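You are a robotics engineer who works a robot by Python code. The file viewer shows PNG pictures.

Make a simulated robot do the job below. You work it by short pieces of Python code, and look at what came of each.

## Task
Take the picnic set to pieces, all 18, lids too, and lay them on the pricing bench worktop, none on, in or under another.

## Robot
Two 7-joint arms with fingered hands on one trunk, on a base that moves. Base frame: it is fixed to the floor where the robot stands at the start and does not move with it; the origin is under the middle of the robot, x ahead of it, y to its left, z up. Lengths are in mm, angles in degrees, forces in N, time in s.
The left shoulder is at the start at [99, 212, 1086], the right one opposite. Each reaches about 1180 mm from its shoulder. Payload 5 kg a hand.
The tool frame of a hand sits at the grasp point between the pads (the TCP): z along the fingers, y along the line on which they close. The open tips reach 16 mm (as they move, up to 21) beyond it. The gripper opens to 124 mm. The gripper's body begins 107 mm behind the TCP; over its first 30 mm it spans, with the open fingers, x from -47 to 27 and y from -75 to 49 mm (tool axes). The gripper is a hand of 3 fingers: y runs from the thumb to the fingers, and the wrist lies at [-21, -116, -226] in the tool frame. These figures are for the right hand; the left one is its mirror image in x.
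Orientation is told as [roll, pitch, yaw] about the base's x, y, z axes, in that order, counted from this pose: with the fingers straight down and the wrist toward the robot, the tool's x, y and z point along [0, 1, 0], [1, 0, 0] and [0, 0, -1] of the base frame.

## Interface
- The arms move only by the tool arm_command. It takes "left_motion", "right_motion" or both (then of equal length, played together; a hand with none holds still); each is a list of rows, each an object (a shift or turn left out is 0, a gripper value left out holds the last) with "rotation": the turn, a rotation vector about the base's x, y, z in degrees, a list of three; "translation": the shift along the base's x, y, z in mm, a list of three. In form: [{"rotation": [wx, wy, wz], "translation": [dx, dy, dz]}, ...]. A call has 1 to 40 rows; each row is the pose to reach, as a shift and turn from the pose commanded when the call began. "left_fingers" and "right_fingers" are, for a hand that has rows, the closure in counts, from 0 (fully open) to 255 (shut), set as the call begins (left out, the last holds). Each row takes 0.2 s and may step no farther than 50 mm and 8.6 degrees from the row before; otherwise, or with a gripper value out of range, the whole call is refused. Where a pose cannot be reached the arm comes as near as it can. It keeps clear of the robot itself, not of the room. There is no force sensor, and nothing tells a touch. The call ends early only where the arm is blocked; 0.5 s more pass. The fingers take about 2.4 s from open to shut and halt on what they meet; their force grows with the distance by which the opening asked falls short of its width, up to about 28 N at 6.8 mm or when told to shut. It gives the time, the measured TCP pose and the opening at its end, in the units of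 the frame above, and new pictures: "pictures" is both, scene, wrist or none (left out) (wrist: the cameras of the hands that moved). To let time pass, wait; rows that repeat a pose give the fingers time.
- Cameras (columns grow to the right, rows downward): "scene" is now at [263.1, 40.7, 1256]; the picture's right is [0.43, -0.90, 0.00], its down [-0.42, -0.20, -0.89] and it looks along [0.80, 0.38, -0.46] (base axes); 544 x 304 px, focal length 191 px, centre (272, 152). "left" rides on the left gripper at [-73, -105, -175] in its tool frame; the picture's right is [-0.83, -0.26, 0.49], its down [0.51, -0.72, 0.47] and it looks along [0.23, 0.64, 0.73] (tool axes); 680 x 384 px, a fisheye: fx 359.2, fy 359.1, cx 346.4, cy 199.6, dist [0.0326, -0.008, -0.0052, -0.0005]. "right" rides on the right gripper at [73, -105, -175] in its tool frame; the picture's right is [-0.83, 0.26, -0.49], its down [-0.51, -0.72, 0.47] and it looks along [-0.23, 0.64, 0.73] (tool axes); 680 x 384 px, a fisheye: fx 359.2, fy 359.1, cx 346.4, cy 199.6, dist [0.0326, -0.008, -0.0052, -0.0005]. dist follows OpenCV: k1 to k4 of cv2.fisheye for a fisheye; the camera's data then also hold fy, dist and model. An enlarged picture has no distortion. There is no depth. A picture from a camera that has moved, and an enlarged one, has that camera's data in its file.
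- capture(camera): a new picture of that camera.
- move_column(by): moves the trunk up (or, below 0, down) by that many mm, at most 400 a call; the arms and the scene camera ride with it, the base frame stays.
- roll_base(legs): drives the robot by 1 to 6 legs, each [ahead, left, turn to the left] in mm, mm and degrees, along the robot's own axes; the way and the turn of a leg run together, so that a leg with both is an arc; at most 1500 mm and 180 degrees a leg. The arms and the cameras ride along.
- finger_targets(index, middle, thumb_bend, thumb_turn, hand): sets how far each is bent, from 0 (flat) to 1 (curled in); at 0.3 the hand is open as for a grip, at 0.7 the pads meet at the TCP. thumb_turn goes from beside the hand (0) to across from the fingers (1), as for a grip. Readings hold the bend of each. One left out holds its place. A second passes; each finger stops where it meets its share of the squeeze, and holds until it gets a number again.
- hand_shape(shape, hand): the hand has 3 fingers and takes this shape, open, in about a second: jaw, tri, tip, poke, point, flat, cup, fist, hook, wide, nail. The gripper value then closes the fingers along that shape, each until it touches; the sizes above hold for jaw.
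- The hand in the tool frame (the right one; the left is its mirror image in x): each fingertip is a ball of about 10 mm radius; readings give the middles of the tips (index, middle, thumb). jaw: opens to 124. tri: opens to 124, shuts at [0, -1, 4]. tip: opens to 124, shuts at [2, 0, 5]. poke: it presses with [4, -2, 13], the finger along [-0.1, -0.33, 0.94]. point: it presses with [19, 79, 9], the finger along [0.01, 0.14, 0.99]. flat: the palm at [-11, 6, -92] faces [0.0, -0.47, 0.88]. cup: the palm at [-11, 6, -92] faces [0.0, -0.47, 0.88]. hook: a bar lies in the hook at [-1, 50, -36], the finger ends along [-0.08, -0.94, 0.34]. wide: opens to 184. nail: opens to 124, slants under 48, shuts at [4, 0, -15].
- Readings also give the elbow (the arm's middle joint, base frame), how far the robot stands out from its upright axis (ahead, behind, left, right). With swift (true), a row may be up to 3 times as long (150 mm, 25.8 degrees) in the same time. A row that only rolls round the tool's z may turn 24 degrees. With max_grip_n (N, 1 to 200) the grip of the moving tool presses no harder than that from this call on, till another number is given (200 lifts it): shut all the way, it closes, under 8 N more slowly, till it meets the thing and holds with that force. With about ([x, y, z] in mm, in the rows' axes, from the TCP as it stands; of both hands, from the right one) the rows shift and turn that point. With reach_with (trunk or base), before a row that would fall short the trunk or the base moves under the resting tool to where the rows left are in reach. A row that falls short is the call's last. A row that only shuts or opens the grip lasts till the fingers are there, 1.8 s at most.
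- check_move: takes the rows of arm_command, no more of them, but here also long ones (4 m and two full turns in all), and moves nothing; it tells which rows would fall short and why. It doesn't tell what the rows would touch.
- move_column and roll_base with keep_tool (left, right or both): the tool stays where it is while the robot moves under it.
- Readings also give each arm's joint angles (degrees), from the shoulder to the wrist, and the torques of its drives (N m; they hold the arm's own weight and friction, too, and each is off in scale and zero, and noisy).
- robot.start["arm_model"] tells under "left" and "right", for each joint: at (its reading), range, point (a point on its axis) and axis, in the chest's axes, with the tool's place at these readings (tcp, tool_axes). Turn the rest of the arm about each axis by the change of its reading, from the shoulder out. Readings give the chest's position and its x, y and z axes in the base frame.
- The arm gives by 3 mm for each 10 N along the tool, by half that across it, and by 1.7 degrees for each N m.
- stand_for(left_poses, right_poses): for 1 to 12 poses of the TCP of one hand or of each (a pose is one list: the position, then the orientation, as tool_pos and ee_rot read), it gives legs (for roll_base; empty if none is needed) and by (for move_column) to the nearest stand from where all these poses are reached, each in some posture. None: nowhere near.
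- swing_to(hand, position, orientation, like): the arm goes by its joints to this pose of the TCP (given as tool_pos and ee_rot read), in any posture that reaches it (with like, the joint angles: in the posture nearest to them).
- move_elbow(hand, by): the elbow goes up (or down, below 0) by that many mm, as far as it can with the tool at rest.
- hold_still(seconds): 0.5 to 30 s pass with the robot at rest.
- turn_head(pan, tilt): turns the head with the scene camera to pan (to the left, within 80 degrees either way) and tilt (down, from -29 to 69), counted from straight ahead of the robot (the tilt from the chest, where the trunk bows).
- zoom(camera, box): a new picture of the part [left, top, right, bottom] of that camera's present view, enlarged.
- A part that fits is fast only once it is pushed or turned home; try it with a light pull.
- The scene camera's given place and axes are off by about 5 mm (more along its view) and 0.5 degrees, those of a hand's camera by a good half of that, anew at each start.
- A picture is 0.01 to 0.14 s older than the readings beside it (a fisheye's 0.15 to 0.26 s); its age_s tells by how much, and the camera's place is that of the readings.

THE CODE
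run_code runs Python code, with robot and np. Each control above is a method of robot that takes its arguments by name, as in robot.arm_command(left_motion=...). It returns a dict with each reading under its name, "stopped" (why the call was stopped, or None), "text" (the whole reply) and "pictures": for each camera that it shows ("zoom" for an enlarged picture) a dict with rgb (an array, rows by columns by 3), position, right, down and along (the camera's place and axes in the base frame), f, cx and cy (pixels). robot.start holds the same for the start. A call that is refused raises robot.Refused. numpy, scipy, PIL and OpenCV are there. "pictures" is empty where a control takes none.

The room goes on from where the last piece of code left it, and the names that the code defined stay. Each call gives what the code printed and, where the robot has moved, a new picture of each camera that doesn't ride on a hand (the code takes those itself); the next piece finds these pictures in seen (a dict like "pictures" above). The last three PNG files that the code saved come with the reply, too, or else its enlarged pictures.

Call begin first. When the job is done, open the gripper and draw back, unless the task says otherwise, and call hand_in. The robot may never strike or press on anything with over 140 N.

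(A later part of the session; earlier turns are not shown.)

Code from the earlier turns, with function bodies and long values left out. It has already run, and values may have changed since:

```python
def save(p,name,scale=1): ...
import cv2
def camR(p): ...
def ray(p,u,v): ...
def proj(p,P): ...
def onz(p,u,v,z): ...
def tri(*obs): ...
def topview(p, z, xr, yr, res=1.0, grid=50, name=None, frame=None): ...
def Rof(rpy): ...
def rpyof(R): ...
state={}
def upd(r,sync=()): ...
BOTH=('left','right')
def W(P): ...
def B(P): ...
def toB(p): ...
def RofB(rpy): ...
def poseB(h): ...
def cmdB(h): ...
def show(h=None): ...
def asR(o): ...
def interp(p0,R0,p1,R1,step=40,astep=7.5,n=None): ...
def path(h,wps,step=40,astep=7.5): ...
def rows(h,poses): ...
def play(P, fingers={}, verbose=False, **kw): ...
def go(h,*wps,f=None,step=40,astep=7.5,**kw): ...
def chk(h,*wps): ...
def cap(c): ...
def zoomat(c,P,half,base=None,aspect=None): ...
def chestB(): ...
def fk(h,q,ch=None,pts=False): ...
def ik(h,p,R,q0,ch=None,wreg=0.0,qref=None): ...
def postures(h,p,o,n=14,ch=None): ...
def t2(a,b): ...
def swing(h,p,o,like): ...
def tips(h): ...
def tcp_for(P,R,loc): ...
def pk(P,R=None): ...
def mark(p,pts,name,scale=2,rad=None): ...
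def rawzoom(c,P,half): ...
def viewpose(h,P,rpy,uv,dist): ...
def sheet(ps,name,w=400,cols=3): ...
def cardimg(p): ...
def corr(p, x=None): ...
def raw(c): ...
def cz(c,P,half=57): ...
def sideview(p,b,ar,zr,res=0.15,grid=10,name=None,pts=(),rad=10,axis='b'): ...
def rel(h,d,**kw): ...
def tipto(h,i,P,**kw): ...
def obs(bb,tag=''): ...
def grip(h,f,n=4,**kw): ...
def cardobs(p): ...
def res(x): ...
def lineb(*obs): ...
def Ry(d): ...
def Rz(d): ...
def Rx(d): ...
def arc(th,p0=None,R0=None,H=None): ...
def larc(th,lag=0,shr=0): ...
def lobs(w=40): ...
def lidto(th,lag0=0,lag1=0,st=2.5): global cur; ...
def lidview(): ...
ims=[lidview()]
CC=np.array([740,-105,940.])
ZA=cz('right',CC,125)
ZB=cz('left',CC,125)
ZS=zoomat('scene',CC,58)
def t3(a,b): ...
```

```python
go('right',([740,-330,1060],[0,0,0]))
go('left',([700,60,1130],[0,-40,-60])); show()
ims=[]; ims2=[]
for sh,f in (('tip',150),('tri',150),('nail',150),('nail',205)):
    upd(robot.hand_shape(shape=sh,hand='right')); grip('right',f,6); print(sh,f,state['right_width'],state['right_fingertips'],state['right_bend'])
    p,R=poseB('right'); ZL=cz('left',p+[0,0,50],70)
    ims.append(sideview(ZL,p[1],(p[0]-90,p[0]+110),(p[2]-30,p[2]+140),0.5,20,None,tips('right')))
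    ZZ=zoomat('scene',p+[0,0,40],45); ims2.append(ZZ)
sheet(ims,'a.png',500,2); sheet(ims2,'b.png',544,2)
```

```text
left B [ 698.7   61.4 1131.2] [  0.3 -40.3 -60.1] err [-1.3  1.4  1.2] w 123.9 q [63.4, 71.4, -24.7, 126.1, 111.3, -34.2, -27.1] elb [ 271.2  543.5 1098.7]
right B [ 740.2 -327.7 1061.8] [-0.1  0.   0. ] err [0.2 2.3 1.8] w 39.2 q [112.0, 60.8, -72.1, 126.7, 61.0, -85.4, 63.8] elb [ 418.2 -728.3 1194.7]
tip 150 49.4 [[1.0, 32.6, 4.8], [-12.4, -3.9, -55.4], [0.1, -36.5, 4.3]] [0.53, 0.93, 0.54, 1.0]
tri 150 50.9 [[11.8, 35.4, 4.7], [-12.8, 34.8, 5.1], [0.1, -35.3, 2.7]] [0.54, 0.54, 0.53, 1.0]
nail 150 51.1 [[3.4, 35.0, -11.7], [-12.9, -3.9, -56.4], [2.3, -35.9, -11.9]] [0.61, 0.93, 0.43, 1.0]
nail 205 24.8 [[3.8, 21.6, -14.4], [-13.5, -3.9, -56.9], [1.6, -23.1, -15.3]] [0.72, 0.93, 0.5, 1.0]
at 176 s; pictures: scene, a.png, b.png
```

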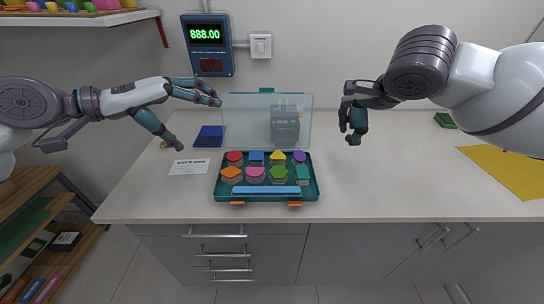

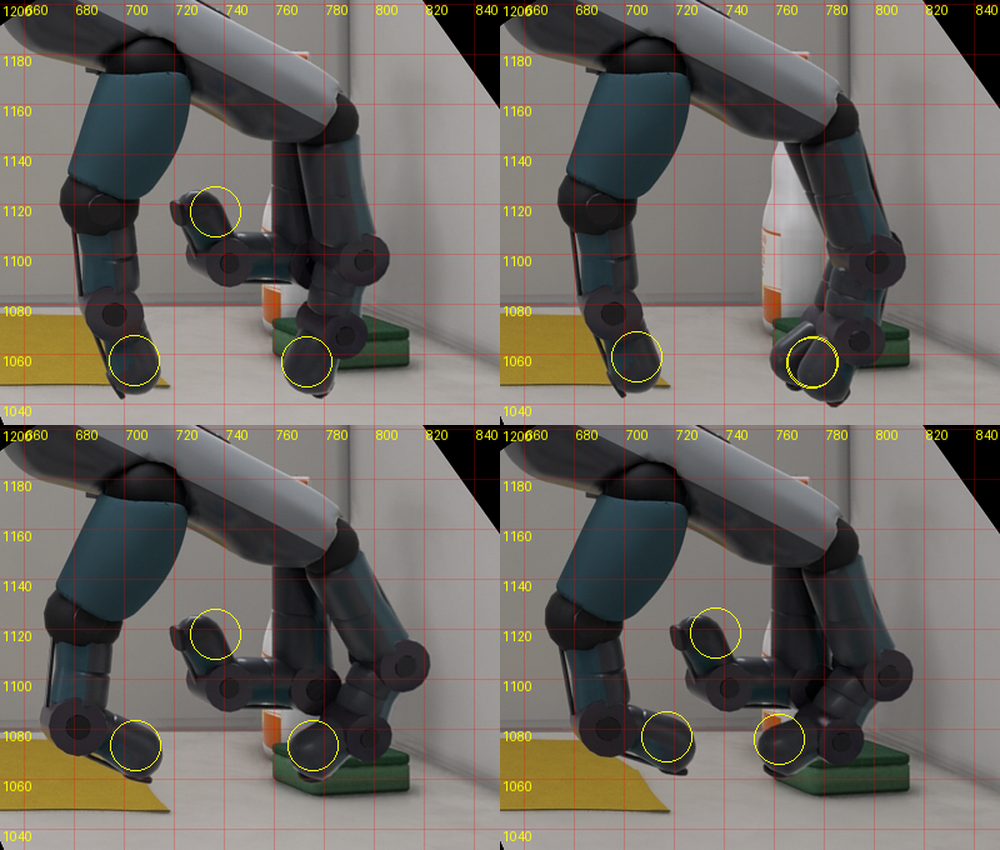

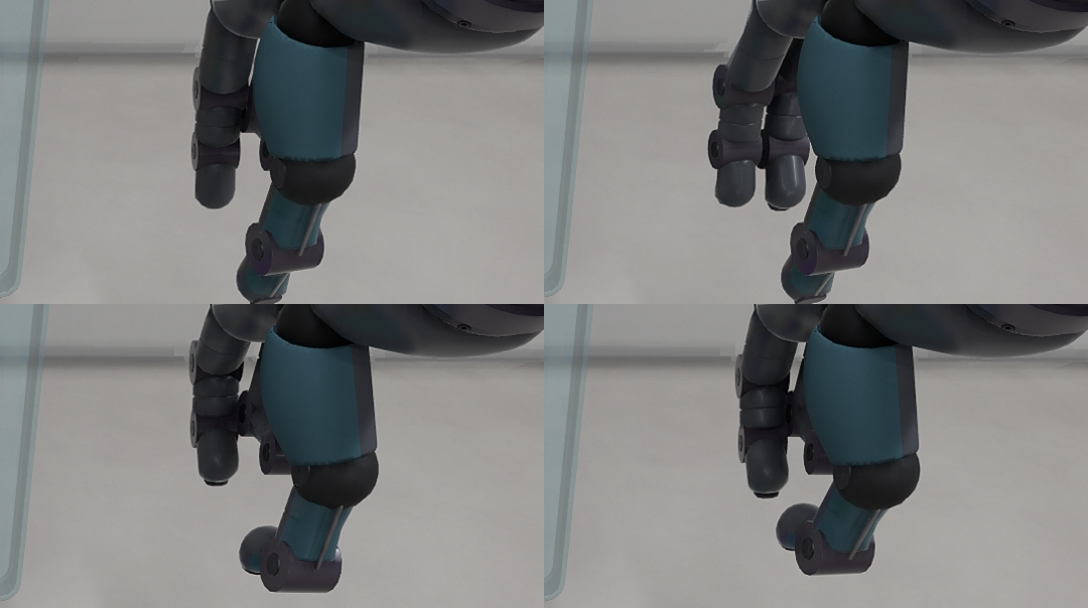

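```python
HUE={'red':(0,7),'orange':(12,5),'yellow':(24,6),'green':(49,12),'teal':(90,6),'blue':(110,5),'purple':(135,9),'pink':(166,7),'long':(104,4)}
def cmask(p,name):
    hsv=cv2.cvtColor(cv2.GaussianBlur(np.asarray(p['rgb']).astype(np.uint8),(0,0),0.8),cv2.COLOR_RGB2HSV).astype(int)
    h0,dh=HUE[name]; dd=np.abs((hsv[...,0]-h0+90)%180-90)
    m=(dd<=dh)&(hsv[...,1]>85)&(hsv[...,2]>35)
    if name=='teal': m&=hsv[...,2]>78
    return m.astype(np.float32)
def planemask(p,m,z,c,half,res=0.4):
    hb=half if np.isscalar(half) else half[1]; ha=half if np.isscalar(half) else half[0]
    xs=np.arange(c[0]-ha,c[0]+ha,res); ys=np.arange(c[1]-hb,c[1]+hb,res); X,Y=np.meshgrid(xs,ys,indexing='ij')
    uv=proj(p,np.stack([X,Y,np.full_like(X,z)],-1)).astype(np.float32)
    return cv2.remap(m,uv[...,0],uv[...,1],cv2.INTER_LINEAR)>0.5,X,Y
def outline(p,name,c,zt,zb,half=40,res=0.4):
    m=cmask(p,name); a,X,Y=planemask(p,m,zt,c,half,res); b,_,_=planemask(p,m,zb,c,half,res)
    k=cv2.morphologyEx((a&b).astype(np.uint8),cv2.MORPH_OPEN,np.ones((7,7),np.uint8))
    n,lab,st,_=cv2.connectedComponentsWithStats(k)
    if n<2: return None
    k=lab==1+np.argmax(st[1:,4]); return np.c_[X[k],Y[k]]
def desc(P): return 'a %.1f..%.1f b %.1f..%.1f  mid (%.1f,%.1f) size %.1f x %.1f cen (%.1f,%.1f)'%(P[:,0].min(),P[:,0].max(),P[:,1].min(),P[:,1].max(),(P[:,0].min()+P[:,0].max())/2,(P[:,1].min()+P[:,1].max())/2,np.ptp(P[:,0]),np.ptp(P[:,1]),*P.mean(0))
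C0={'red':(793,5),'blue':(793,-67.5),'yellow':(797,-140),'purple':(793,-215),'orange':(718.5,6),'pink':(718,-67),'green':(718.5,-141),'teal':(718.5,-215)}
for nm,c in C0.items():
    for p in (ZA,ZB): print(nm,p['cam'],desc(outline(p,nm,c,947.5,938.5)))
for p in (ZA,ZB): print('long',desc(outline(p,'long',(664,-104),929,920,(20,115))))
sheet([sideview(ZB,-196,(670,770),(895,965),0.15,10),sideview(ZA,-97,(690,790),(895,965),0.15,10)],'a.png',666,2)
```

```text
red right a 767.4..821.4 b -18.6..32.6  mid (794.4,7.0) size 54.0 x 51.2 cen (795.1,7.0)
red left a 767.8..820.2 b -21.4..31.4  mid (794.0,5.0) size 52.4 x 52.8 cen (793.2,4.2)
blue right a 771.0..820.6 b -91.1..-41.5  mid (795.8,-66.3) size 49.6 x 49.6 cen (795.6,-66.4)
blue left a 769.0..818.2 b -92.7..-43.9  mid (793.6,-68.3) size 49.2 x 48.8 cen (793.8,-68.5)
yellow right a 775.8..823.8 b -168.0..-113.2  mid (799.8,-140.6) size 48.0 x 54.8 cen (796.0,-140.5)
yellow left a 773.8..821.4 b -168.8..-115.2  mid (797.6,-142.0) size 47.6 x 53.6 cen (793.5,-141.9)
purple right a 767.4..821.0 b -233.4..-193.8  mid (794.2,-213.6) size 53.6 x 39.6 cen (791.2,-210.9)
purple left a 765.0..822.2 b -235.4..-195.0  mid (793.6,-215.2) size 57.2 x 40.4 cen (793.3,-215.3)
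orange right a 695.3..742.9 b -22.8..37.6  mid (719.1,7.4) size 47.6 x 60.4 cen (719.3,7.4)
orange left a 694.9..741.7 b -26.4..36.4  mid (718.3,5.0) size 46.8 x 62.8 cen (718.3,5.0)
pink right a 700.0..738.0 b -95.0..-37.0  mid (719.0,-66.0) size 38.0 x 58.0 cen (721.4,-66.0)
pink left a 698.0..736.8 b -97.8..-39.4  mid (717.4,-68.6) size 38.8 x 58.4 cen (719.9,-68.9)
green right a 694.1..745.7 b -169.0..-110.6  mid (719.9,-139.8) size 51.6 x 58.4 cen (720.0,-140.1)
green left a 692.9..743.7 b -170.6..-113.8  mid (718.3,-142.2) size 50.8 x 56.8 cen (718.1,-142.2)
teal right a 682.5..758.1 b -245.4..-175.4  mid (720.3,-210.4) size 75.6 x 70.0 cen (723.7,-210.6)
teal left a 688.5..747.7 b -233.4..-202.2  mid (718.1,-217.8) size 59.2 x 31.2 cen (719.8,-217.2)
long a 650.0..676.0 b -205.0..-3.4  mid (663.0,-104.2) size 26.0 x 201.6 cen (663.0,-104.2)
long a 649.6..674.8 b -204.6..-5.4  mid (662.2,-105.0) size 25.2 x 199.2 cen (662.1,-105.1)
at 176 s; pictures: a.png
```

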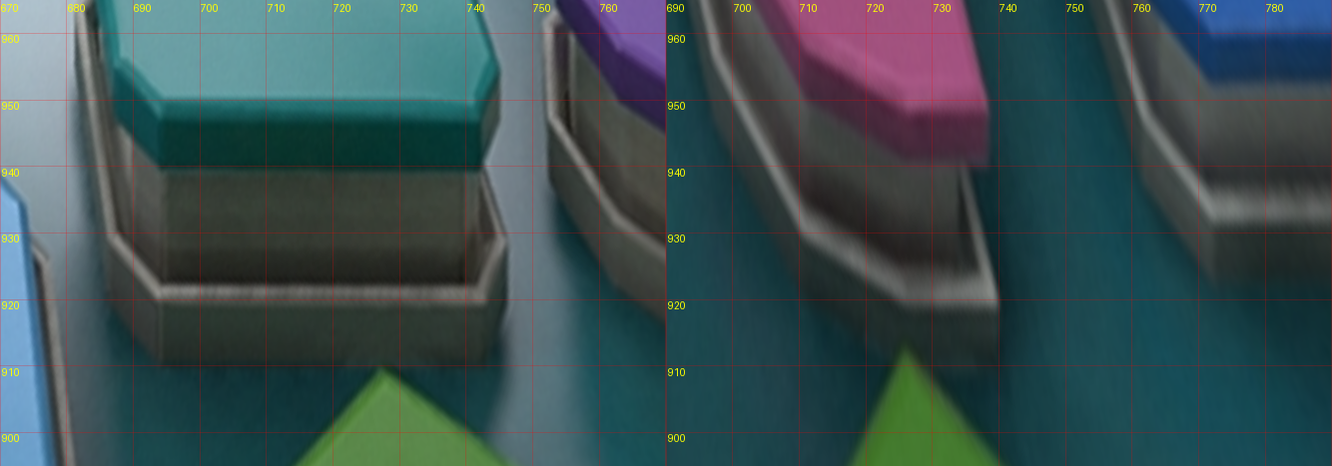

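```python
def cnt(w): return int(round(255*(1-w/124.)))
def gmid(h):
    t=tips(h); f=t[0] if state[h+'_shape'] in('tip','nail') else (t[0]+t[1])/2
    return (f+t[2])/2
def midto(h,P,step=10,tol=0.8,n=2,**kw):
    ok=True
    for i in range(n):
        d=np.asarray(P,float)-gmid(h)
        if i>0 and np.linalg.norm(d)<tol: break
        ok=rel(h,d,step=step,**kw)
        if not ok: break
    return ok
def gs(h): print(h,'mid',gmid(h),'tips',tips(h).round(1).tolist(),'w',state[h+'_width'],'err',poseB(h)[0]-cmdB(h)[0],'tq',state[h+'_joint torques'])
upd(robot.hand_shape(shape='tri',hand='right'))
go('left',([720,150,1080],[0,-20,-50]))
go('right',([718,-200,1040],[0,0,0]),([718,-67,1000],[0,0,0]),f=cnt(47))
midto('right',[718.3,-67.3,968]); gs('right')
ZL=cz('left',[720,-67,950],60); ZR=cz('right',[720,-67,950],60)
mark(ZL,tips('right'),'a.png',1.2,10); mark(ZR,tips('right'),'b.png',1.2,10)
```

```text
right mid [716.7 -67.3 968.2] tips [[750.2, -54.8, 967.1], [749.3, -79.2, 967.9], [683.6, -67.6, 968.8]] w 48.1 err [0.1 1.9 0.1] tq [50.16, -1.44, 13.86, 1.81, -1.81, 0.3, 0.44]
at 182 s; pictures: scene, a.png, b.png
```

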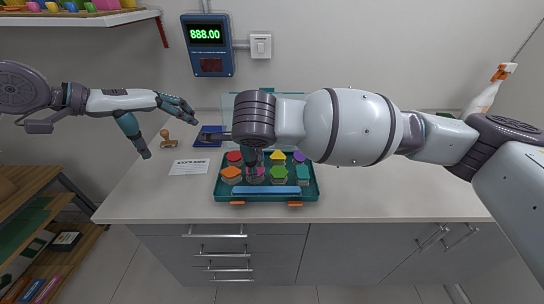

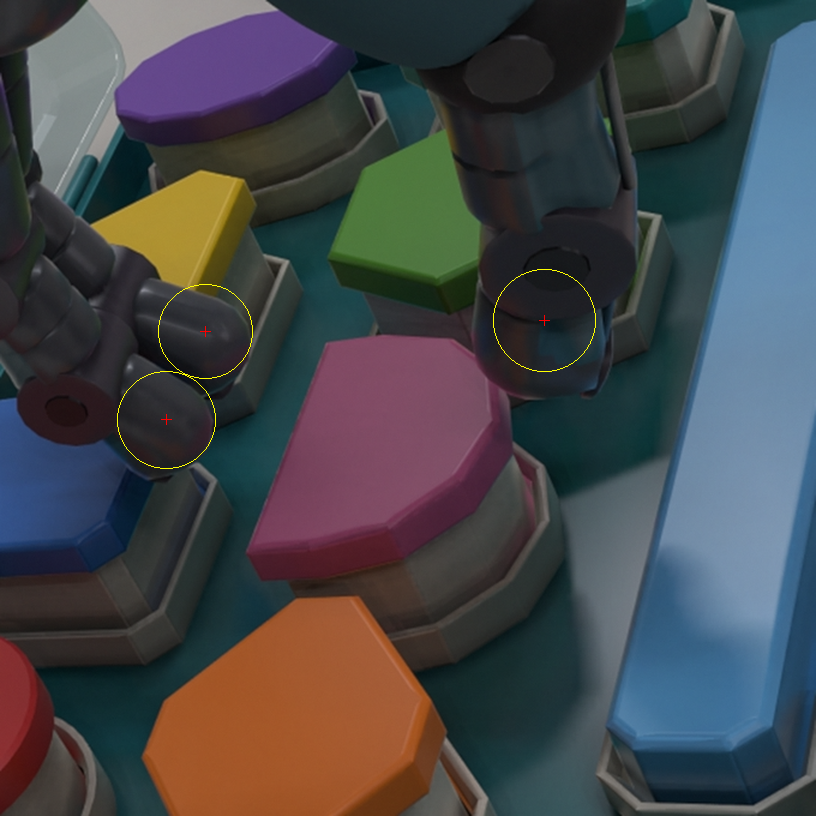

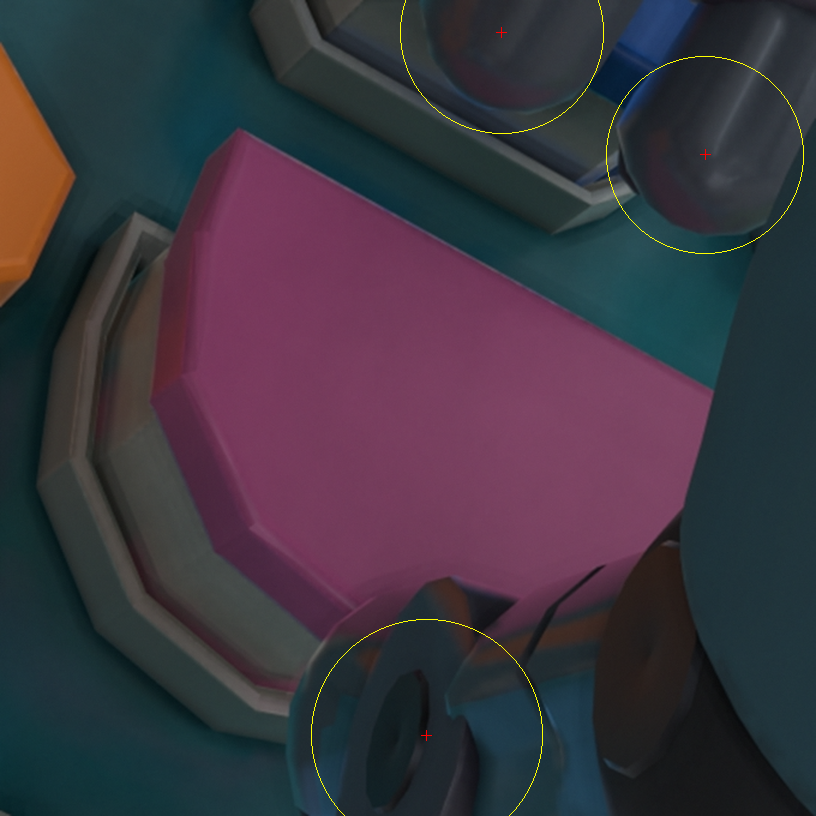

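```python
midto('right',[718.8,-67.3,945.5],step=6); gs('right')
grip('right',255,3,max_grip_n=8); gs('right')
ZL1=cz('left',[720,-67,945],50)
rel('right',[0,0,16],step=3); gs('right')
ZL2=cz('left',[720,-67,945],50)
sheet([ZL1,ZL2],'a.png',680,2)
```

```text
right mid [719.3 -68.  946.2] tips [[752.6, -55.6, 945.7], [752.9, -80.1, 945.9], [685.9, -68.1, 946.6]] w 48.4 err [ 1.5 -0.4  2.8] tq [45.13, -3.5, 10.97, 0.85, -1.3, 0.68, 0.47]
right mid [718.6 -64.9 945.8] tips [[746.3, -52.4, 944.3], [746.7, -77.5, 945.7], [690.8, -64.8, 946.5]] w 37.5 err [1.6 2.5 2.1] tq [46.88, -2.89, 11.38, 0.93, -1.19, 0.49, 0.42]
right mid [717.2 -65.9 958.4] tips [[745.1, -53.2, 957.6], [745.5, -78.3, 959.0], [689.1, -66.2, 958.5]] w 35.6 err [ 0.4  1.7 -0.4] tq [49.88, -2.17, 13.72, 1.22, -1.73, 0.2, 0.33]
at 187 s; pictures: scene, a.png
```

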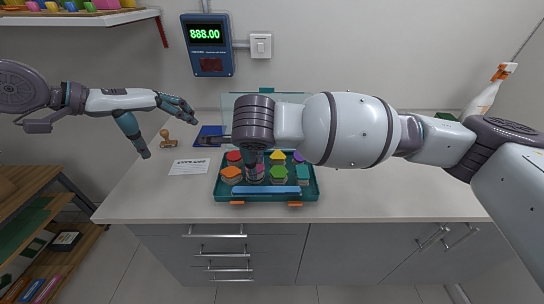

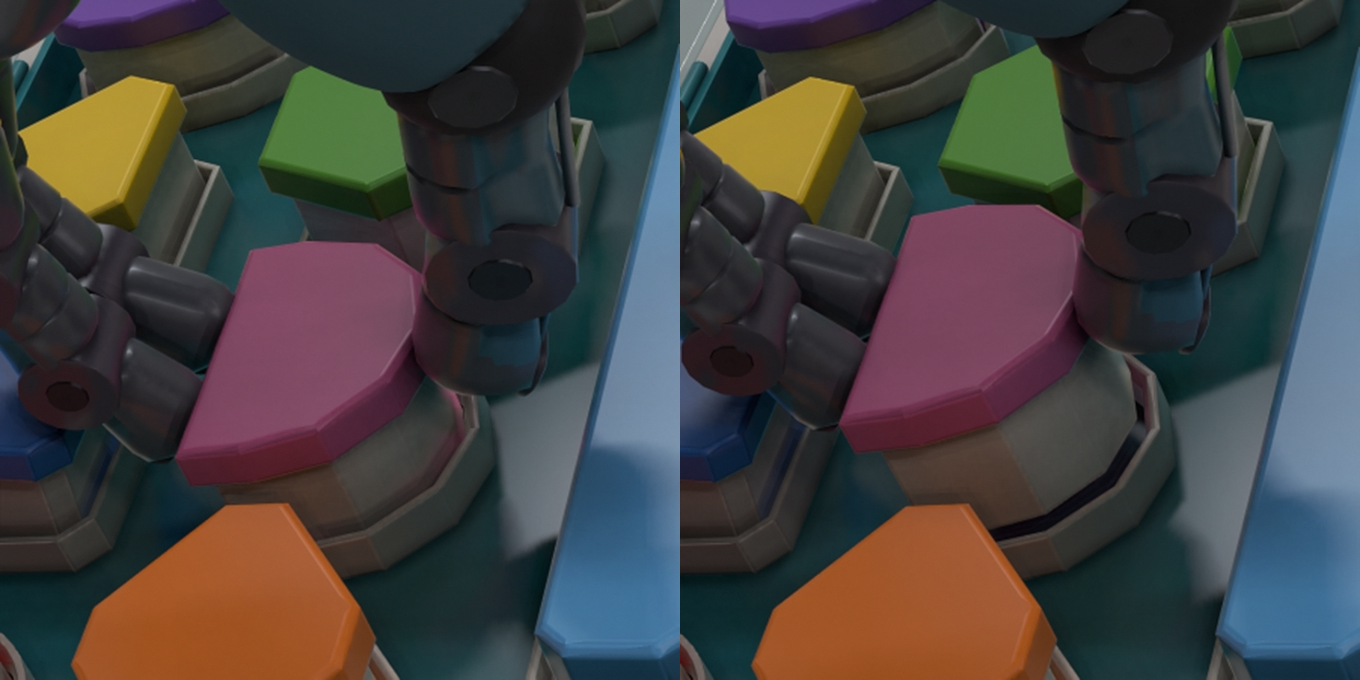

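```python
rel('right',[0,0,20],step=5); rel('right',[0,0,40],step=15)
go('right',([720,-400,1020],[0,0,0]),step=30); gs('right')
go('left',([690,130,1090],[0,-30,-55]))
r=upd(robot.roll_base(legs=[[0,-180,0]]),BOTH); upd(robot.hold_still(seconds=0.5),BOTH); show(); print(state['robot x, y, heading'])
m=gmid('right'); ZL=cz('left',m,35); sideview(ZL,m[1]+20,(m[0]-50,m[0]+50),(m[2]-55,m[2]+35),0.12,10,'a.png',tips('right')); gs('right')
```

```text
right mid [ 718.3 -398.4 1017.5] tips [[746.3, -385.7, 1015.7], [746.8, -410.8, 1017.0], [690.1, -398.5, 1018.7]] w 35.6 err [-0.   1.5  1.1] tq [35.22, 3.1, 13.59, 0.25, -1.59, 0.92, 0.36]
left B [ 688.   -49.4 1090. ] [ -0.3 -30.1 -54.6] err [0. 0. 0.] w 123.9 q [61.8, 82.5, -28.3, 125.7, 113.8, -34.2, -28.1] elb [ 222.2  387.  1170.7]
right B [ 720.6 -578.5 1021.8] [-0.1  0.   0. ] err [0. 0. 0.] w 35.6 q [107.8, 71.0, -73.8, 128.8, 59.6, -76.9, 59.1] elb [ 339.4 -948.7 1194.7]
[152.2, -265.4, 16.1]
right mid [ 719.  -578.5 1018.2] tips [[747.0, -565.9, 1016.4], [747.4, -591.0, 1017.7], [690.7, -578.6, 1019.4]] w 35.6 err [0. 0. 0.] tq [35.01, 4.1, 13.1, -0.2, -1.57, 0.79, 0.45]
at 197 s; pictures: scene, a.png
```

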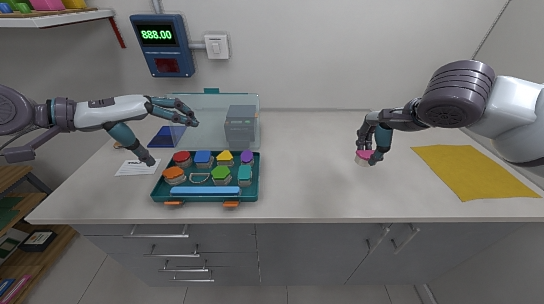

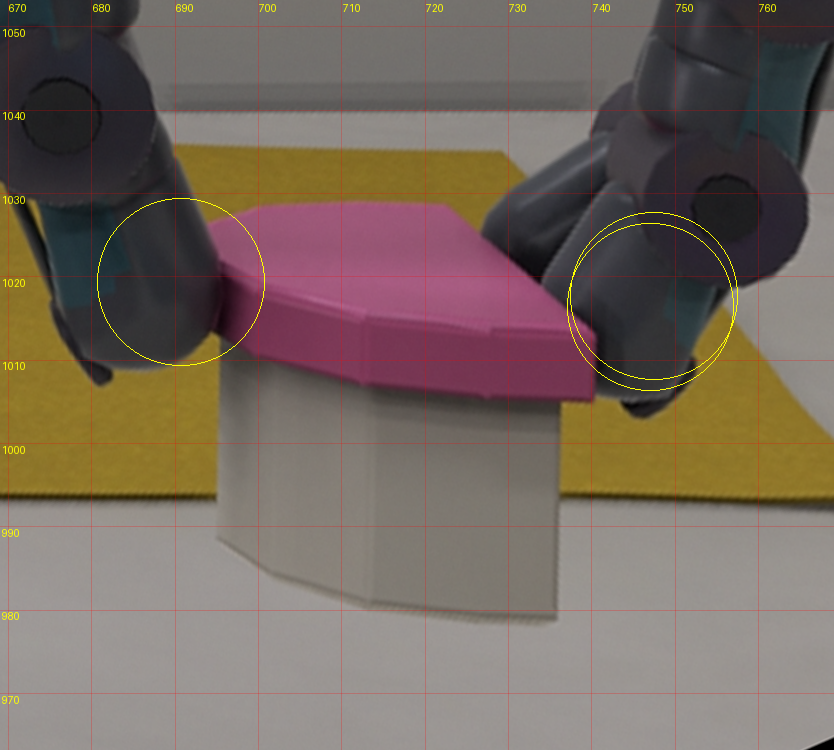

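```python
ZT=900.5
def lower(h,zmin,st=1.5,thr=2.2,verbose=True):
    # go down in small steps until the tool stops following or the shoulder torque drops
    e0=poseB(h)[0][2]-cmdB(h)[0][2]; t0=np.array(state[h+'_joint torques']); out=[]
    while gmid(h)[2]>zmin+0.3 and len(out)<14:
        rel(h,[0,0,-st],step=st); e=poseB(h)[0][2]-cmdB(h)[0][2]-e0; F=force(h,t0)
        out.append((round(gmid(h)[2],1),round(e,1),round(F[2],1)))
        if F[2]>thr*1.6: break
    if verbose: print('lower',out)
def jac(h):
    q=np.array(state[h+'_joint angles'],float); p0,_=fk(h,q); J=np.zeros((3,7))
    for i in range(7):
        d=q.copy(); d[i]+=0.1; J[:,i]=(fk(h,d)[0]-p0)/np.radians(0.1)/1000
    return J
TW=np.array([0.6,0.6,0.4,0.6,0.12,0.12,0.08])
def force(h,t0):
    # outside force on the tool, from the change of the joint torques
    dt=np.array(state[h+'_joint torques'])-t0
    return -np.linalg.lstsq(jac(h).T/TW[:,None],dt/TW,rcond=None)[0]
go('right',([700,-730,1000],[0,0,0]),step=30); show('right')
midto('right',[700,-730,944],step=8); gs('right')
lower('right',934)
```

```text
right B [ 702.1 -731.1 1001.4] [0.1 0.  0.1] err [ 2.1 -1.1  1.4] w 35.7 q [101.7, 87.4, -71.6, 123.8, 66.4, -62.4, 41.9] elb [ 206.3 -984.9 1213.8]
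right mid [ 699.6 -728.9  943.7] tips [[727.8, -716.0, 943.6], [728.5, -741.7, 943.7], [670.9, -729.0, 943.8]] w 37.0 err [ 2.2 -1.2 -0.5] tq [26.19, 13.32, 14.56, 0.63, -1.09, 1.06, 0.51]
lower [(np.float64(942.1), np.float64(-0.1), np.float64(0.1)), (np.float64(940.1), np.float64(-0.6), np.float64(0.9)), (np.float64(939.2), np.float64(-0.0), np.float64(1.6)), (np.float64(938.8), np.float64(1.1), np.float64(0.5)), (np.float64(935.6), np.float64(-0.6), np.float64(1.8)), (np.float64(934.1), np.float64(-0.4), np.float64(1.3))]
at 205 s; pictures: scene
```

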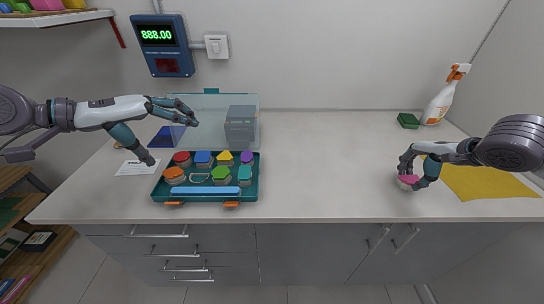

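```python
gs('right'); print(state['right_fingertips'])
m=gmid('right'); ZL=cz('left',m,30); ZR=cz('right',m,70); ZS=zoomat('scene',m,30)
sheet([sideview(ZL,m[1]+29,(m[0]-50,m[0]+50),(m[2]-55,m[2]+35),0.15,10,None,tips('right')),ZR],'a.png',666,2); save(ZS,'b.png',1.5)
```

```text
right mid [ 699.4 -728.6  934.1] tips [[727.0, -715.8, 933.4], [728.6, -741.3, 934.3], [671.0, -728.6, 934.4]] w 37.0 err [ 2.3 -0.8 -0.9] tq [25.24, 14.38, 14.11, 0.01, -1.19, 1.18, 0.44]
[[13.1, 25.8, 5.0], [-12.4, 27.4, 4.1], [0.3, -30.2, 4.0]]
at 205 s; pictures: a.png, b.png
```

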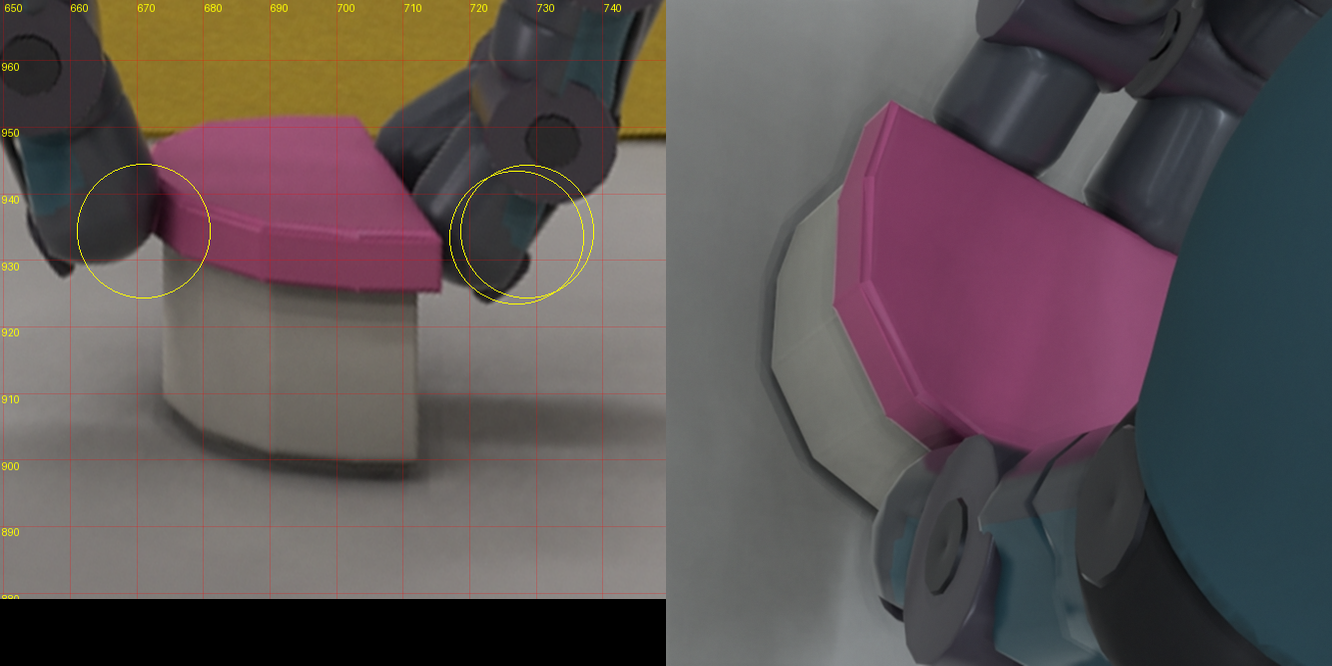

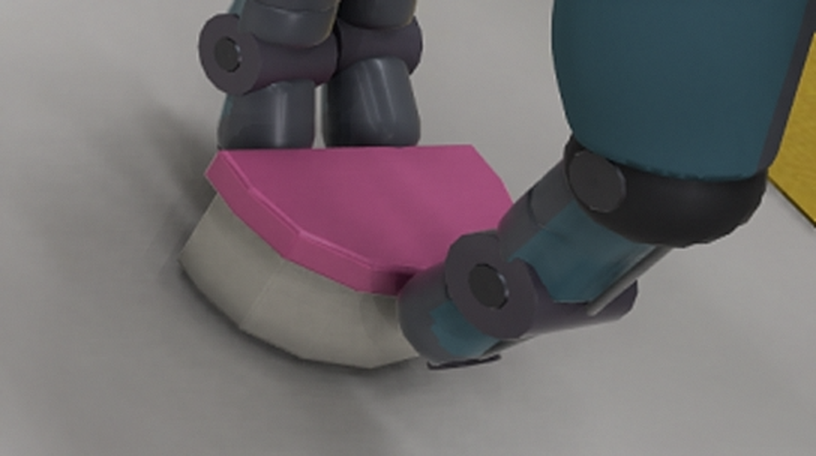

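```python
def lower(h,zmin,st=1.5,thr=3.0,verbose=True):
    e0=poseB(h)[0][2]-cmdB(h)[0][2]; t0=np.array(state[h+'_joint torques']); out=[]
    while gmid(h)[2]>zmin+0.3 and len(out)<14:
        rel(h,[0,0,-st],step=st); e=poseB(h)[0][2]-cmdB(h)[0][2]-e0; F=force(h,t0)
        out.append('z%.1f e%.1f F%.1f'%(gmid(h)[2],e,F[2]))
        if F[2]>thr: break
    if verbose: print('lower',out)
lower('right',929.5,1.2)
m=gmid('right'); ZL=cz('left',m,30)
sideview(ZL,m[1]+29,(m[0]-50,m[0]+50),(m[2]-55,m[2]+35),0.15,10,'a.png',tips('right'))
```

```text
lower ['z932.8 e0.3 F0.1', 'z932.4 e1.1 F1.2', 'z931.3 e1.2 F1.7', 'z932.5 e2.3 F3.1']
at 207 s; pictures: scene, a.png
```

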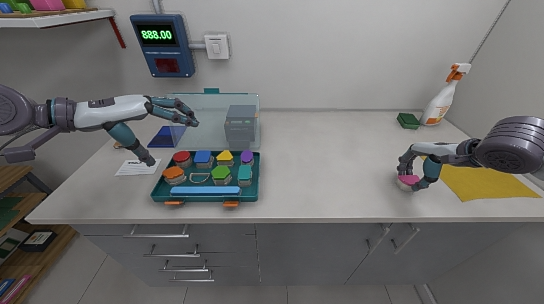

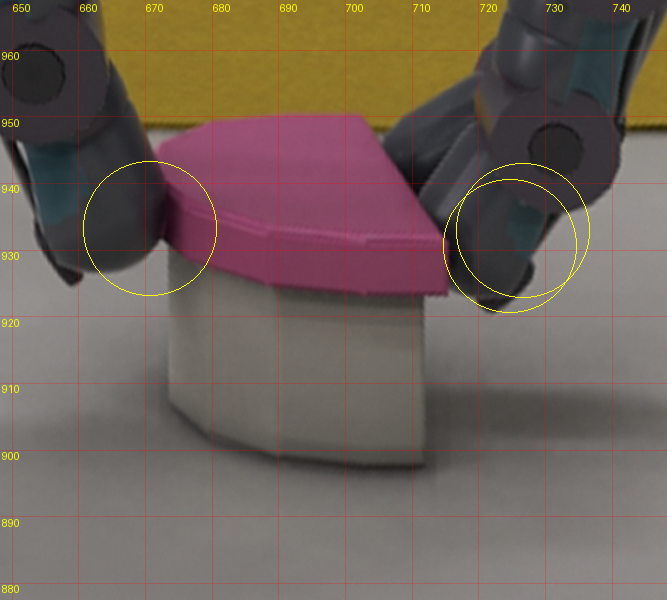

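```python
grip('right',cnt(52),3)
rel('right',[0,0,45],step=8)
go('right',([720,-800,1030],[0,10,10]))
upd(robot.hand_shape(shape='tip',hand='left')); upd(robot.hand_shape(shape='tip',hand='right'))
chk('left',([690,-300,1090],[-10,-10,-30]),([690,-560,1030],[-20,0,-10]),([700,-680,950],[-55,0,0]),([700,-725,915],[-55,0,0]))
postures('left',[700,-725,915],[-55,0,0],n=8); postures('right',[700,-735,935],[25,0,0],n=8); show()
```

```text
every row is in reach
left fingertips at the last pose, as now bent (base frame): [[942.0, -488.0, 914.0], [854.0, -454.0, 937.0], [803.0, -527.0, 914.0]]
   [ 79.    2.4 -75.1  99.5  10.3 -57.3 112.7] margin 25 elbow [ 526.5 -100.3  926.5]
   [ 133.4  -10.3 -129.3   99.5    8.7  -44.9 -168.3] margin 4 elbow [ 606.  -198.5 1322.2]
   [ 67.5  -2.  -63.6  99.5   8.1 -59.4  97.3] margin 21 elbow [ 463.2 -134.4  863.4]
   [ 44.7 -19.7 -40.9  99.4   1.2 -61.9  62.1] margin 3 elbow [ 300.4 -268.8  806.4]
   [   6.3  122.8  -15.4  114.5 -163.6   -7.4  -57.7] margin 0 elbow [ 277.7 -916.6 1443.2]
   [ 27.   97.2 -15.9 114.5  97.6 -28.   26.6] margin 30 elbow [ 187.1 -985.2 1272.7]
   [  7.2 121.1 -14.9 114.5   0.6   7.1 137.1] margin 26 elbow [ 270.2 -923.6 1434.1]
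   [ 135.3   91.9 -118.4  114.5  -88.4   36.5 -152.1] margin 20 elbow [ 171.4 -988.5 1212. ]
   [  4.7 126.  -16.5 114.5  40.5   9.2 100. ] margin 21 elbow [ 292.6 -902.1 1459.9]
   [ 28.   53.7  16.6 114.5  72.5 -74.7  21.5] margin 30 elbow [ 183.5 -900.9  948.5]
left B [ 686.8  -49.8 1090.1] [ -0.3 -30.1 -54.6] err [-1.3 -0.5  0.1] w 116.5 q [61.2, 82.4, -28.6, 125.6, 113.8, -33.8, -28.5] elb [ 218.6  387.7 1174.4]
right B [ 719.7 -798.8 1029.1] [ 0.1 10.1  9.9] err [-0.3  1.2 -0.9] w 116.8 q [102.6, 83.8, -67.0, 108.4, 83.9, -71.4, 15.1] elb [ 237.3 -980.4 1211.6]
at 214 s; pictures: scene
```

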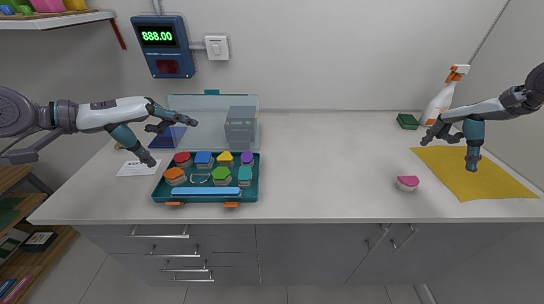

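```python
go('left',([690,-300,1090],[-10,-10,-30]),f=cnt(60)); show('left')
go('left',([690,-570,1030],[-20,0,-10])); show('left')
grip('right',cnt(60),4)
T=np.array([699,-729,925.])
ZL=cz('left',T,50); ZR=cz('right',T,50); sheet([ZL,ZR],'a.png',680,2)
for zt in (932,934,936):
    for p in (ZL,ZR): print(zt,p['cam'],desc(outline(p,'pink',T,zt,zt-9)))
```

```text
left B [ 691.5 -302.5 1089.9] [ -9.6  -9.9 -30.2] err [ 1.5 -2.5 -0.1] w 60.5 q [91.2, 40.0, -49.7, 130.4, 57.6, -81.5, 48.7] elb [ 502.1  200.8 1071.2]
left B [ 690.7 -570.7 1029.9] [-19.9  -0.1  -9.8] err [ 0.7 -0.7 -0.1] w 60.5 q [93.0, 6.7, -64.1, 111.8, 37.1, -94.3, 80.7] elb [ 591.5  -59.6 1031. ]
932 left a 679.4..719.0 b -763.8..-705.0  mid (699.2,-734.4) size 39.6 x 58.8 cen (701.3,-734.8)
932 right a 678.6..719.0 b -761.4..-701.0  mid (698.8,-731.2) size 40.4 x 60.4 cen (701.0,-731.6)
934 left a 678.6..718.2 b -762.2..-704.2  mid (698.4,-733.2) size 39.6 x 58.0 cen (700.5,-733.7)
934 right a 678.2..718.6 b -761.4..-701.4  mid (698.4,-731.4) size 40.4 x 60.0 cen (700.5,-731.7)
936 left a 678.2..717.0 b -761.0..-703.0  mid (697.6,-732.0) size 38.8 x 58.0 cen (699.7,-732.5)
936 right a 678.2..717.8 b -761.0..-701.4  mid (698.0,-731.2) size 39.6 x 59.6 cen (700.1,-731.7)
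at 223 s; pictures: scene, a.png
```

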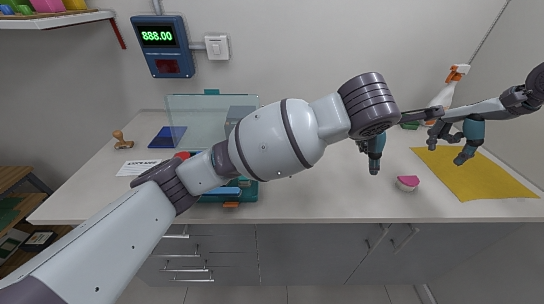

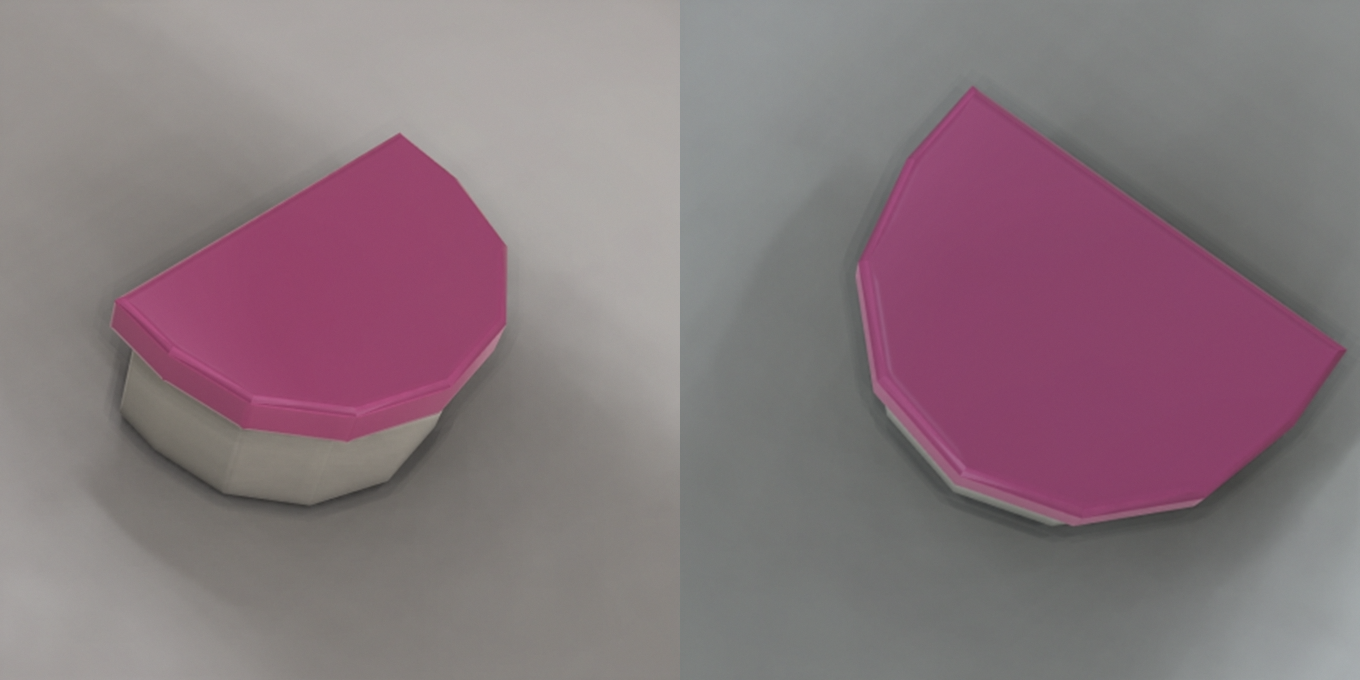

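```python
BOX={'bench':([590,-1150,0],[1230,400,901]),'case':([605,-260,900],[845,50,950]),'caselid':([845,-260,900],[925,50,1140]),'wall':([-500,-1400,0],[1230,-1150,2500]),'printer':([895,-240,900],[1100,-90,1020])}
def clear(h,q=None):
    q=state[h+'_joint angles'] if q is None else q
    p,R,P=fk(h,q,pts=True); out={}
    segs=[(P[1],P[3],lambda t:65),(P[3],P[5],lambda t:50+20*np.exp(-((t-0.6)/0.2)**2)),(P[5],p+R@[0,-30,-140],lambda t:48)]
    for nm,(lo,hi) in BOX.items():
        m=1e9
        for a,b,rf in segs:
            for t in np.linspace(0,1,15):
                x=a+(b-a)*t; m=min(m,np.linalg.norm(np.maximum(np.maximum(np.array(lo)-x,x-np.array(hi)),0))-rf(t))
        out[nm]=int(m)
    return out
r=upd(robot.move_elbow(hand='left',by=120),['left']); show('left'); print(clear('left'))
RH=Rof([-55,0,0]); zH=RH[:,2]
go('left',([698,-650,990],[-40,0,0])); show('left'); print(clear('left'))
go('left',(np.array([698,-726,913.5])-zH*60,RH)); show('left'); print(clear('left')); gs('left')
```

```text
left B [ 692.  -570.7 1032.1] [-19.9  -0.2  -9.8] err [0. 0. 0.] w 60.5 q [108.8, 11.9, -79.5, 111.7, 47.4, -82.1, 94.0] elb [ 622.7  -19.7 1154.4]
{'bench': 185, 'case': 136, 'caselid': 159, 'wall': 582, 'printer': 246}
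left B [ 697.  -651.   989.5] [-40.    0.   -0.2] err [-1.  -1.  -0.5] w 60.5 q [96.8, 7.6, -79.1, 108.6, 28.6, -73.3, 111.5] elb [ 598.2  -58.  1054.7]
{'bench': 87, 'case': 38, 'caselid': 181, 'wall': 540, 'printer': 234}
left B [ 698.  -678.2  946.6] [-54.8  -0.1  -0.5] err [ 0.  -1.3 -1.3] w 60.5 q [86.9, 8.9, -79.3, 106.5, 15.2, -58.3, 118.9] elb [563.6 -46.6 978.4]
{'bench': 16, 'case': -13, 'caselid': 202, 'wall': 537, 'printer': 255}
left mid [ 697.  -681.5  944.1] tips [[736.8, -682.5, 943.5], [694.3, -624.2, 967.9], [657.3, -680.4, 944.7]] w 60.5 err [ 0.  -1.3 -1.3] tq [33.02, -4.17, 16.37, 7.89, -1.45, 0.93, -0.27]
at 227 s; pictures: scene
```

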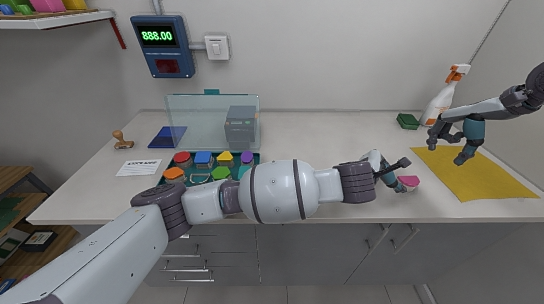

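```python
r=upd(robot.move_column(by=150),BOTH); print(state['trunk travel left (down, up)'],chestB()[0]); 
r=upd(robot.roll_base(legs=[[-40,0,0]]),BOTH); upd(robot.hold_still(seconds=0.5),BOTH); show()
upd(robot.turn_head(pan=-15,tilt=50))
go('left',(np.array([698,-726,913.5])-zH*100,RH),step=25); show('left'); print(clear('left'))
go('right',([720,-800,1030],[0,10,10])); show('right'); print(clear('right'))
ZL=cz('left',T,50); ZR=cz('right',T,50); sheet([ZL,ZR],'a.png',680,2)
for p in (ZR,): print(p['cam'],desc(outline(p,'pink',T,936,927)))
```

```text
[-563.0, 0.0] [  61.2 -298.6 1381.8]
left B [ 653.7 -677.6 1090.4] [-55.1  -0.1  -0.2] err [0. 0. 0.] w 60.5 q [40.3, -5.1, -48.0, 97.2, 14.3, -59.7, 77.5] elb [ 318.4 -154.6  996.1]
right B [ 679.1 -801.8 1175. ] [ 0.3  9.8 10.1] err [0. 0. 0.] w 59.1 q [62.2, 71.4, -42.2, 97.8, 76.5, -79.0, 10.6] elb [ 199.7 -956.4 1300.3]
left B [ 700.5 -644.5  971.2] [-55.1  -0.1  -0.2] err [ 2.5 -0.5  0.3] w 60.5 q [42.0, 2.6, -54.5, 86.8, 18.5, -43.0, 80.1] elb [331.8 -94.2 999.9]
{'bench': 103, 'case': 95, 'caselid': 268, 'wall': 570, 'printer': 320}
right B [ 720.9 -799.4 1026.1] [-0.2  9.9  9.9] err [ 0.9  0.6 -3.9] w 59.1 q [53.8, 65.4, -45.3, 90.3, 69.5, -67.5, 8.2] elb [ 216.8 -936.  1245. ]
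{'bench': 220, 'case': 536, 'caselid': 509, 'wall': 149, 'printer': 560}
right a 679.0..718.6 b -760.2..-701.0  mid (698.8,-730.6) size 39.6 x 59.2 cen (700.8,-731.0)
at 236 s; pictures: scene, a.png
```

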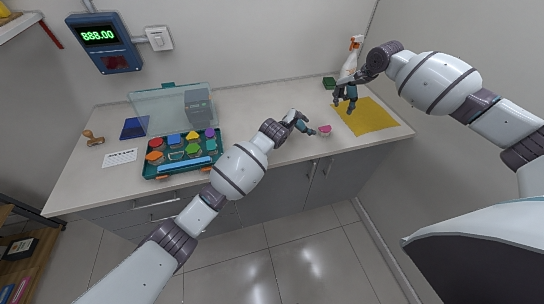

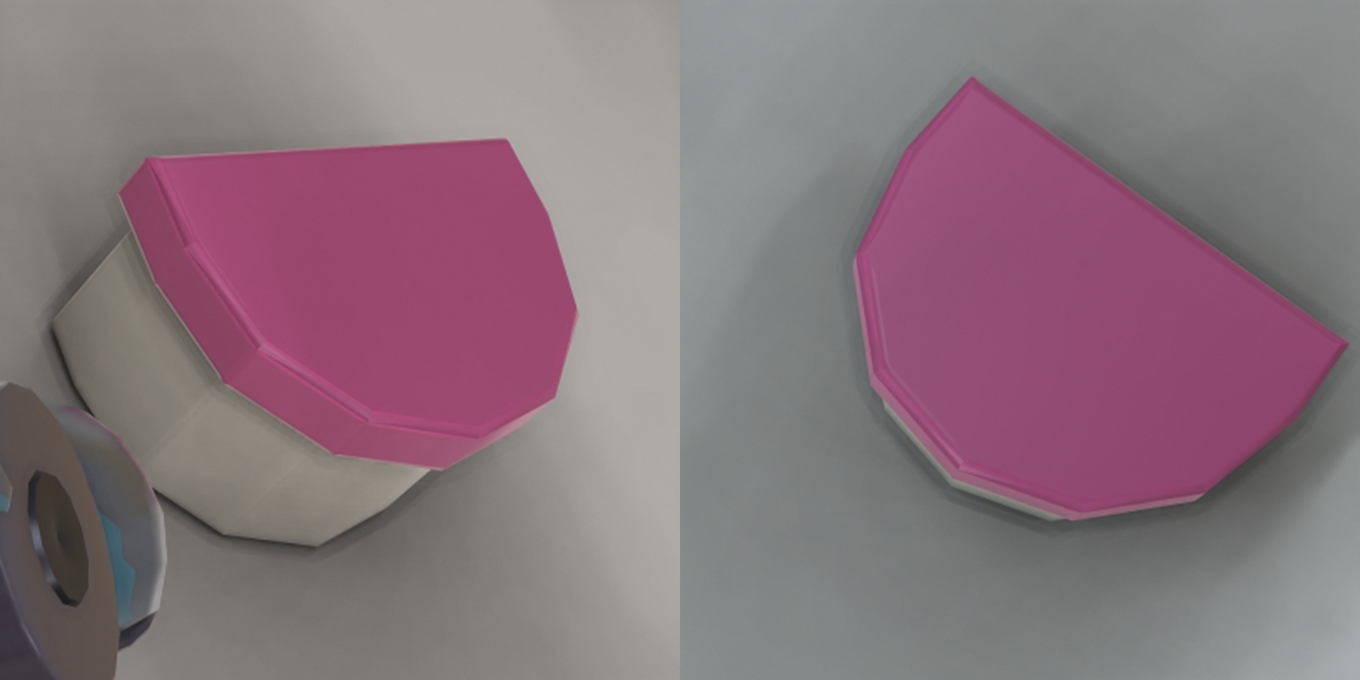

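```python
for zt in (934,936,938): print(zt,desc(outline(ZL,'pink',T,zt,zt-9)))
midto('left',np.array([698.7,-724,921])-zH*30,step=15); 
midto('left',[698.7,-724,921],step=6); gs('left'); print(clear('left')); show('left')
lower('left',912,1.5)
ZR=cz('right',T+[0,15,0],70); mark(ZR,tips('left'),'a.png',1.3,10)
ZS=zoomat('scene',T+[0,15,0],25); save(ZS,'b.png',1.7)
```

```text
934 a 681.4..721.0 b -765.0..-706.6  mid (701.2,-735.8) size 39.6 x 58.4 cen (703.4,-736.2)
936 a 680.6..719.8 b -763.0..-705.0  mid (700.2,-734.0) size 39.2 x 58.0 cen (702.3,-734.2)
938 a 679.8..718.2 b -760.6..-703.4  mid (699.0,-732.0) size 38.4 x 57.2 cen (701.2,-732.3)
left mid [ 698.5 -723.7  922.4] tips [[738.2, -724.5, 921.8], [695.5, -666.3, 946.0], [658.7, -722.9, 923.0]] w 60.5 err [ 1.1  0.1 -0.1] tq [33.35, -10.49, 11.59, 13.31, -0.83, 1.33, -0.15]
{'bench': 58, 'case': 103, 'caselid': 290, 'wall': 494, 'printer': 344}
left B [ 699.4 -720.4  924.9] [-55.   -0.1  -0.2] err [ 1.1  0.1 -0.1] w 60.5 q [49.8, -1.7, -68.4, 74.1, 11.7, -34.7, 97.8] elb [ 373.2 -137.4 1038.6]
lower ['z922.0 e1.1 F-0.4', 'z918.6 e-0.8 F-0.2', 'z917.6 e-0.3 F0.9', 'z915.1 e-1.3 F1.0', 'z914.4 e-0.5 F0.6', 'z914.0 e0.6 F1.7', 'z911.9 e-0.0 F1.9']
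at 244 s; pictures: scene, a.png, b.png
```

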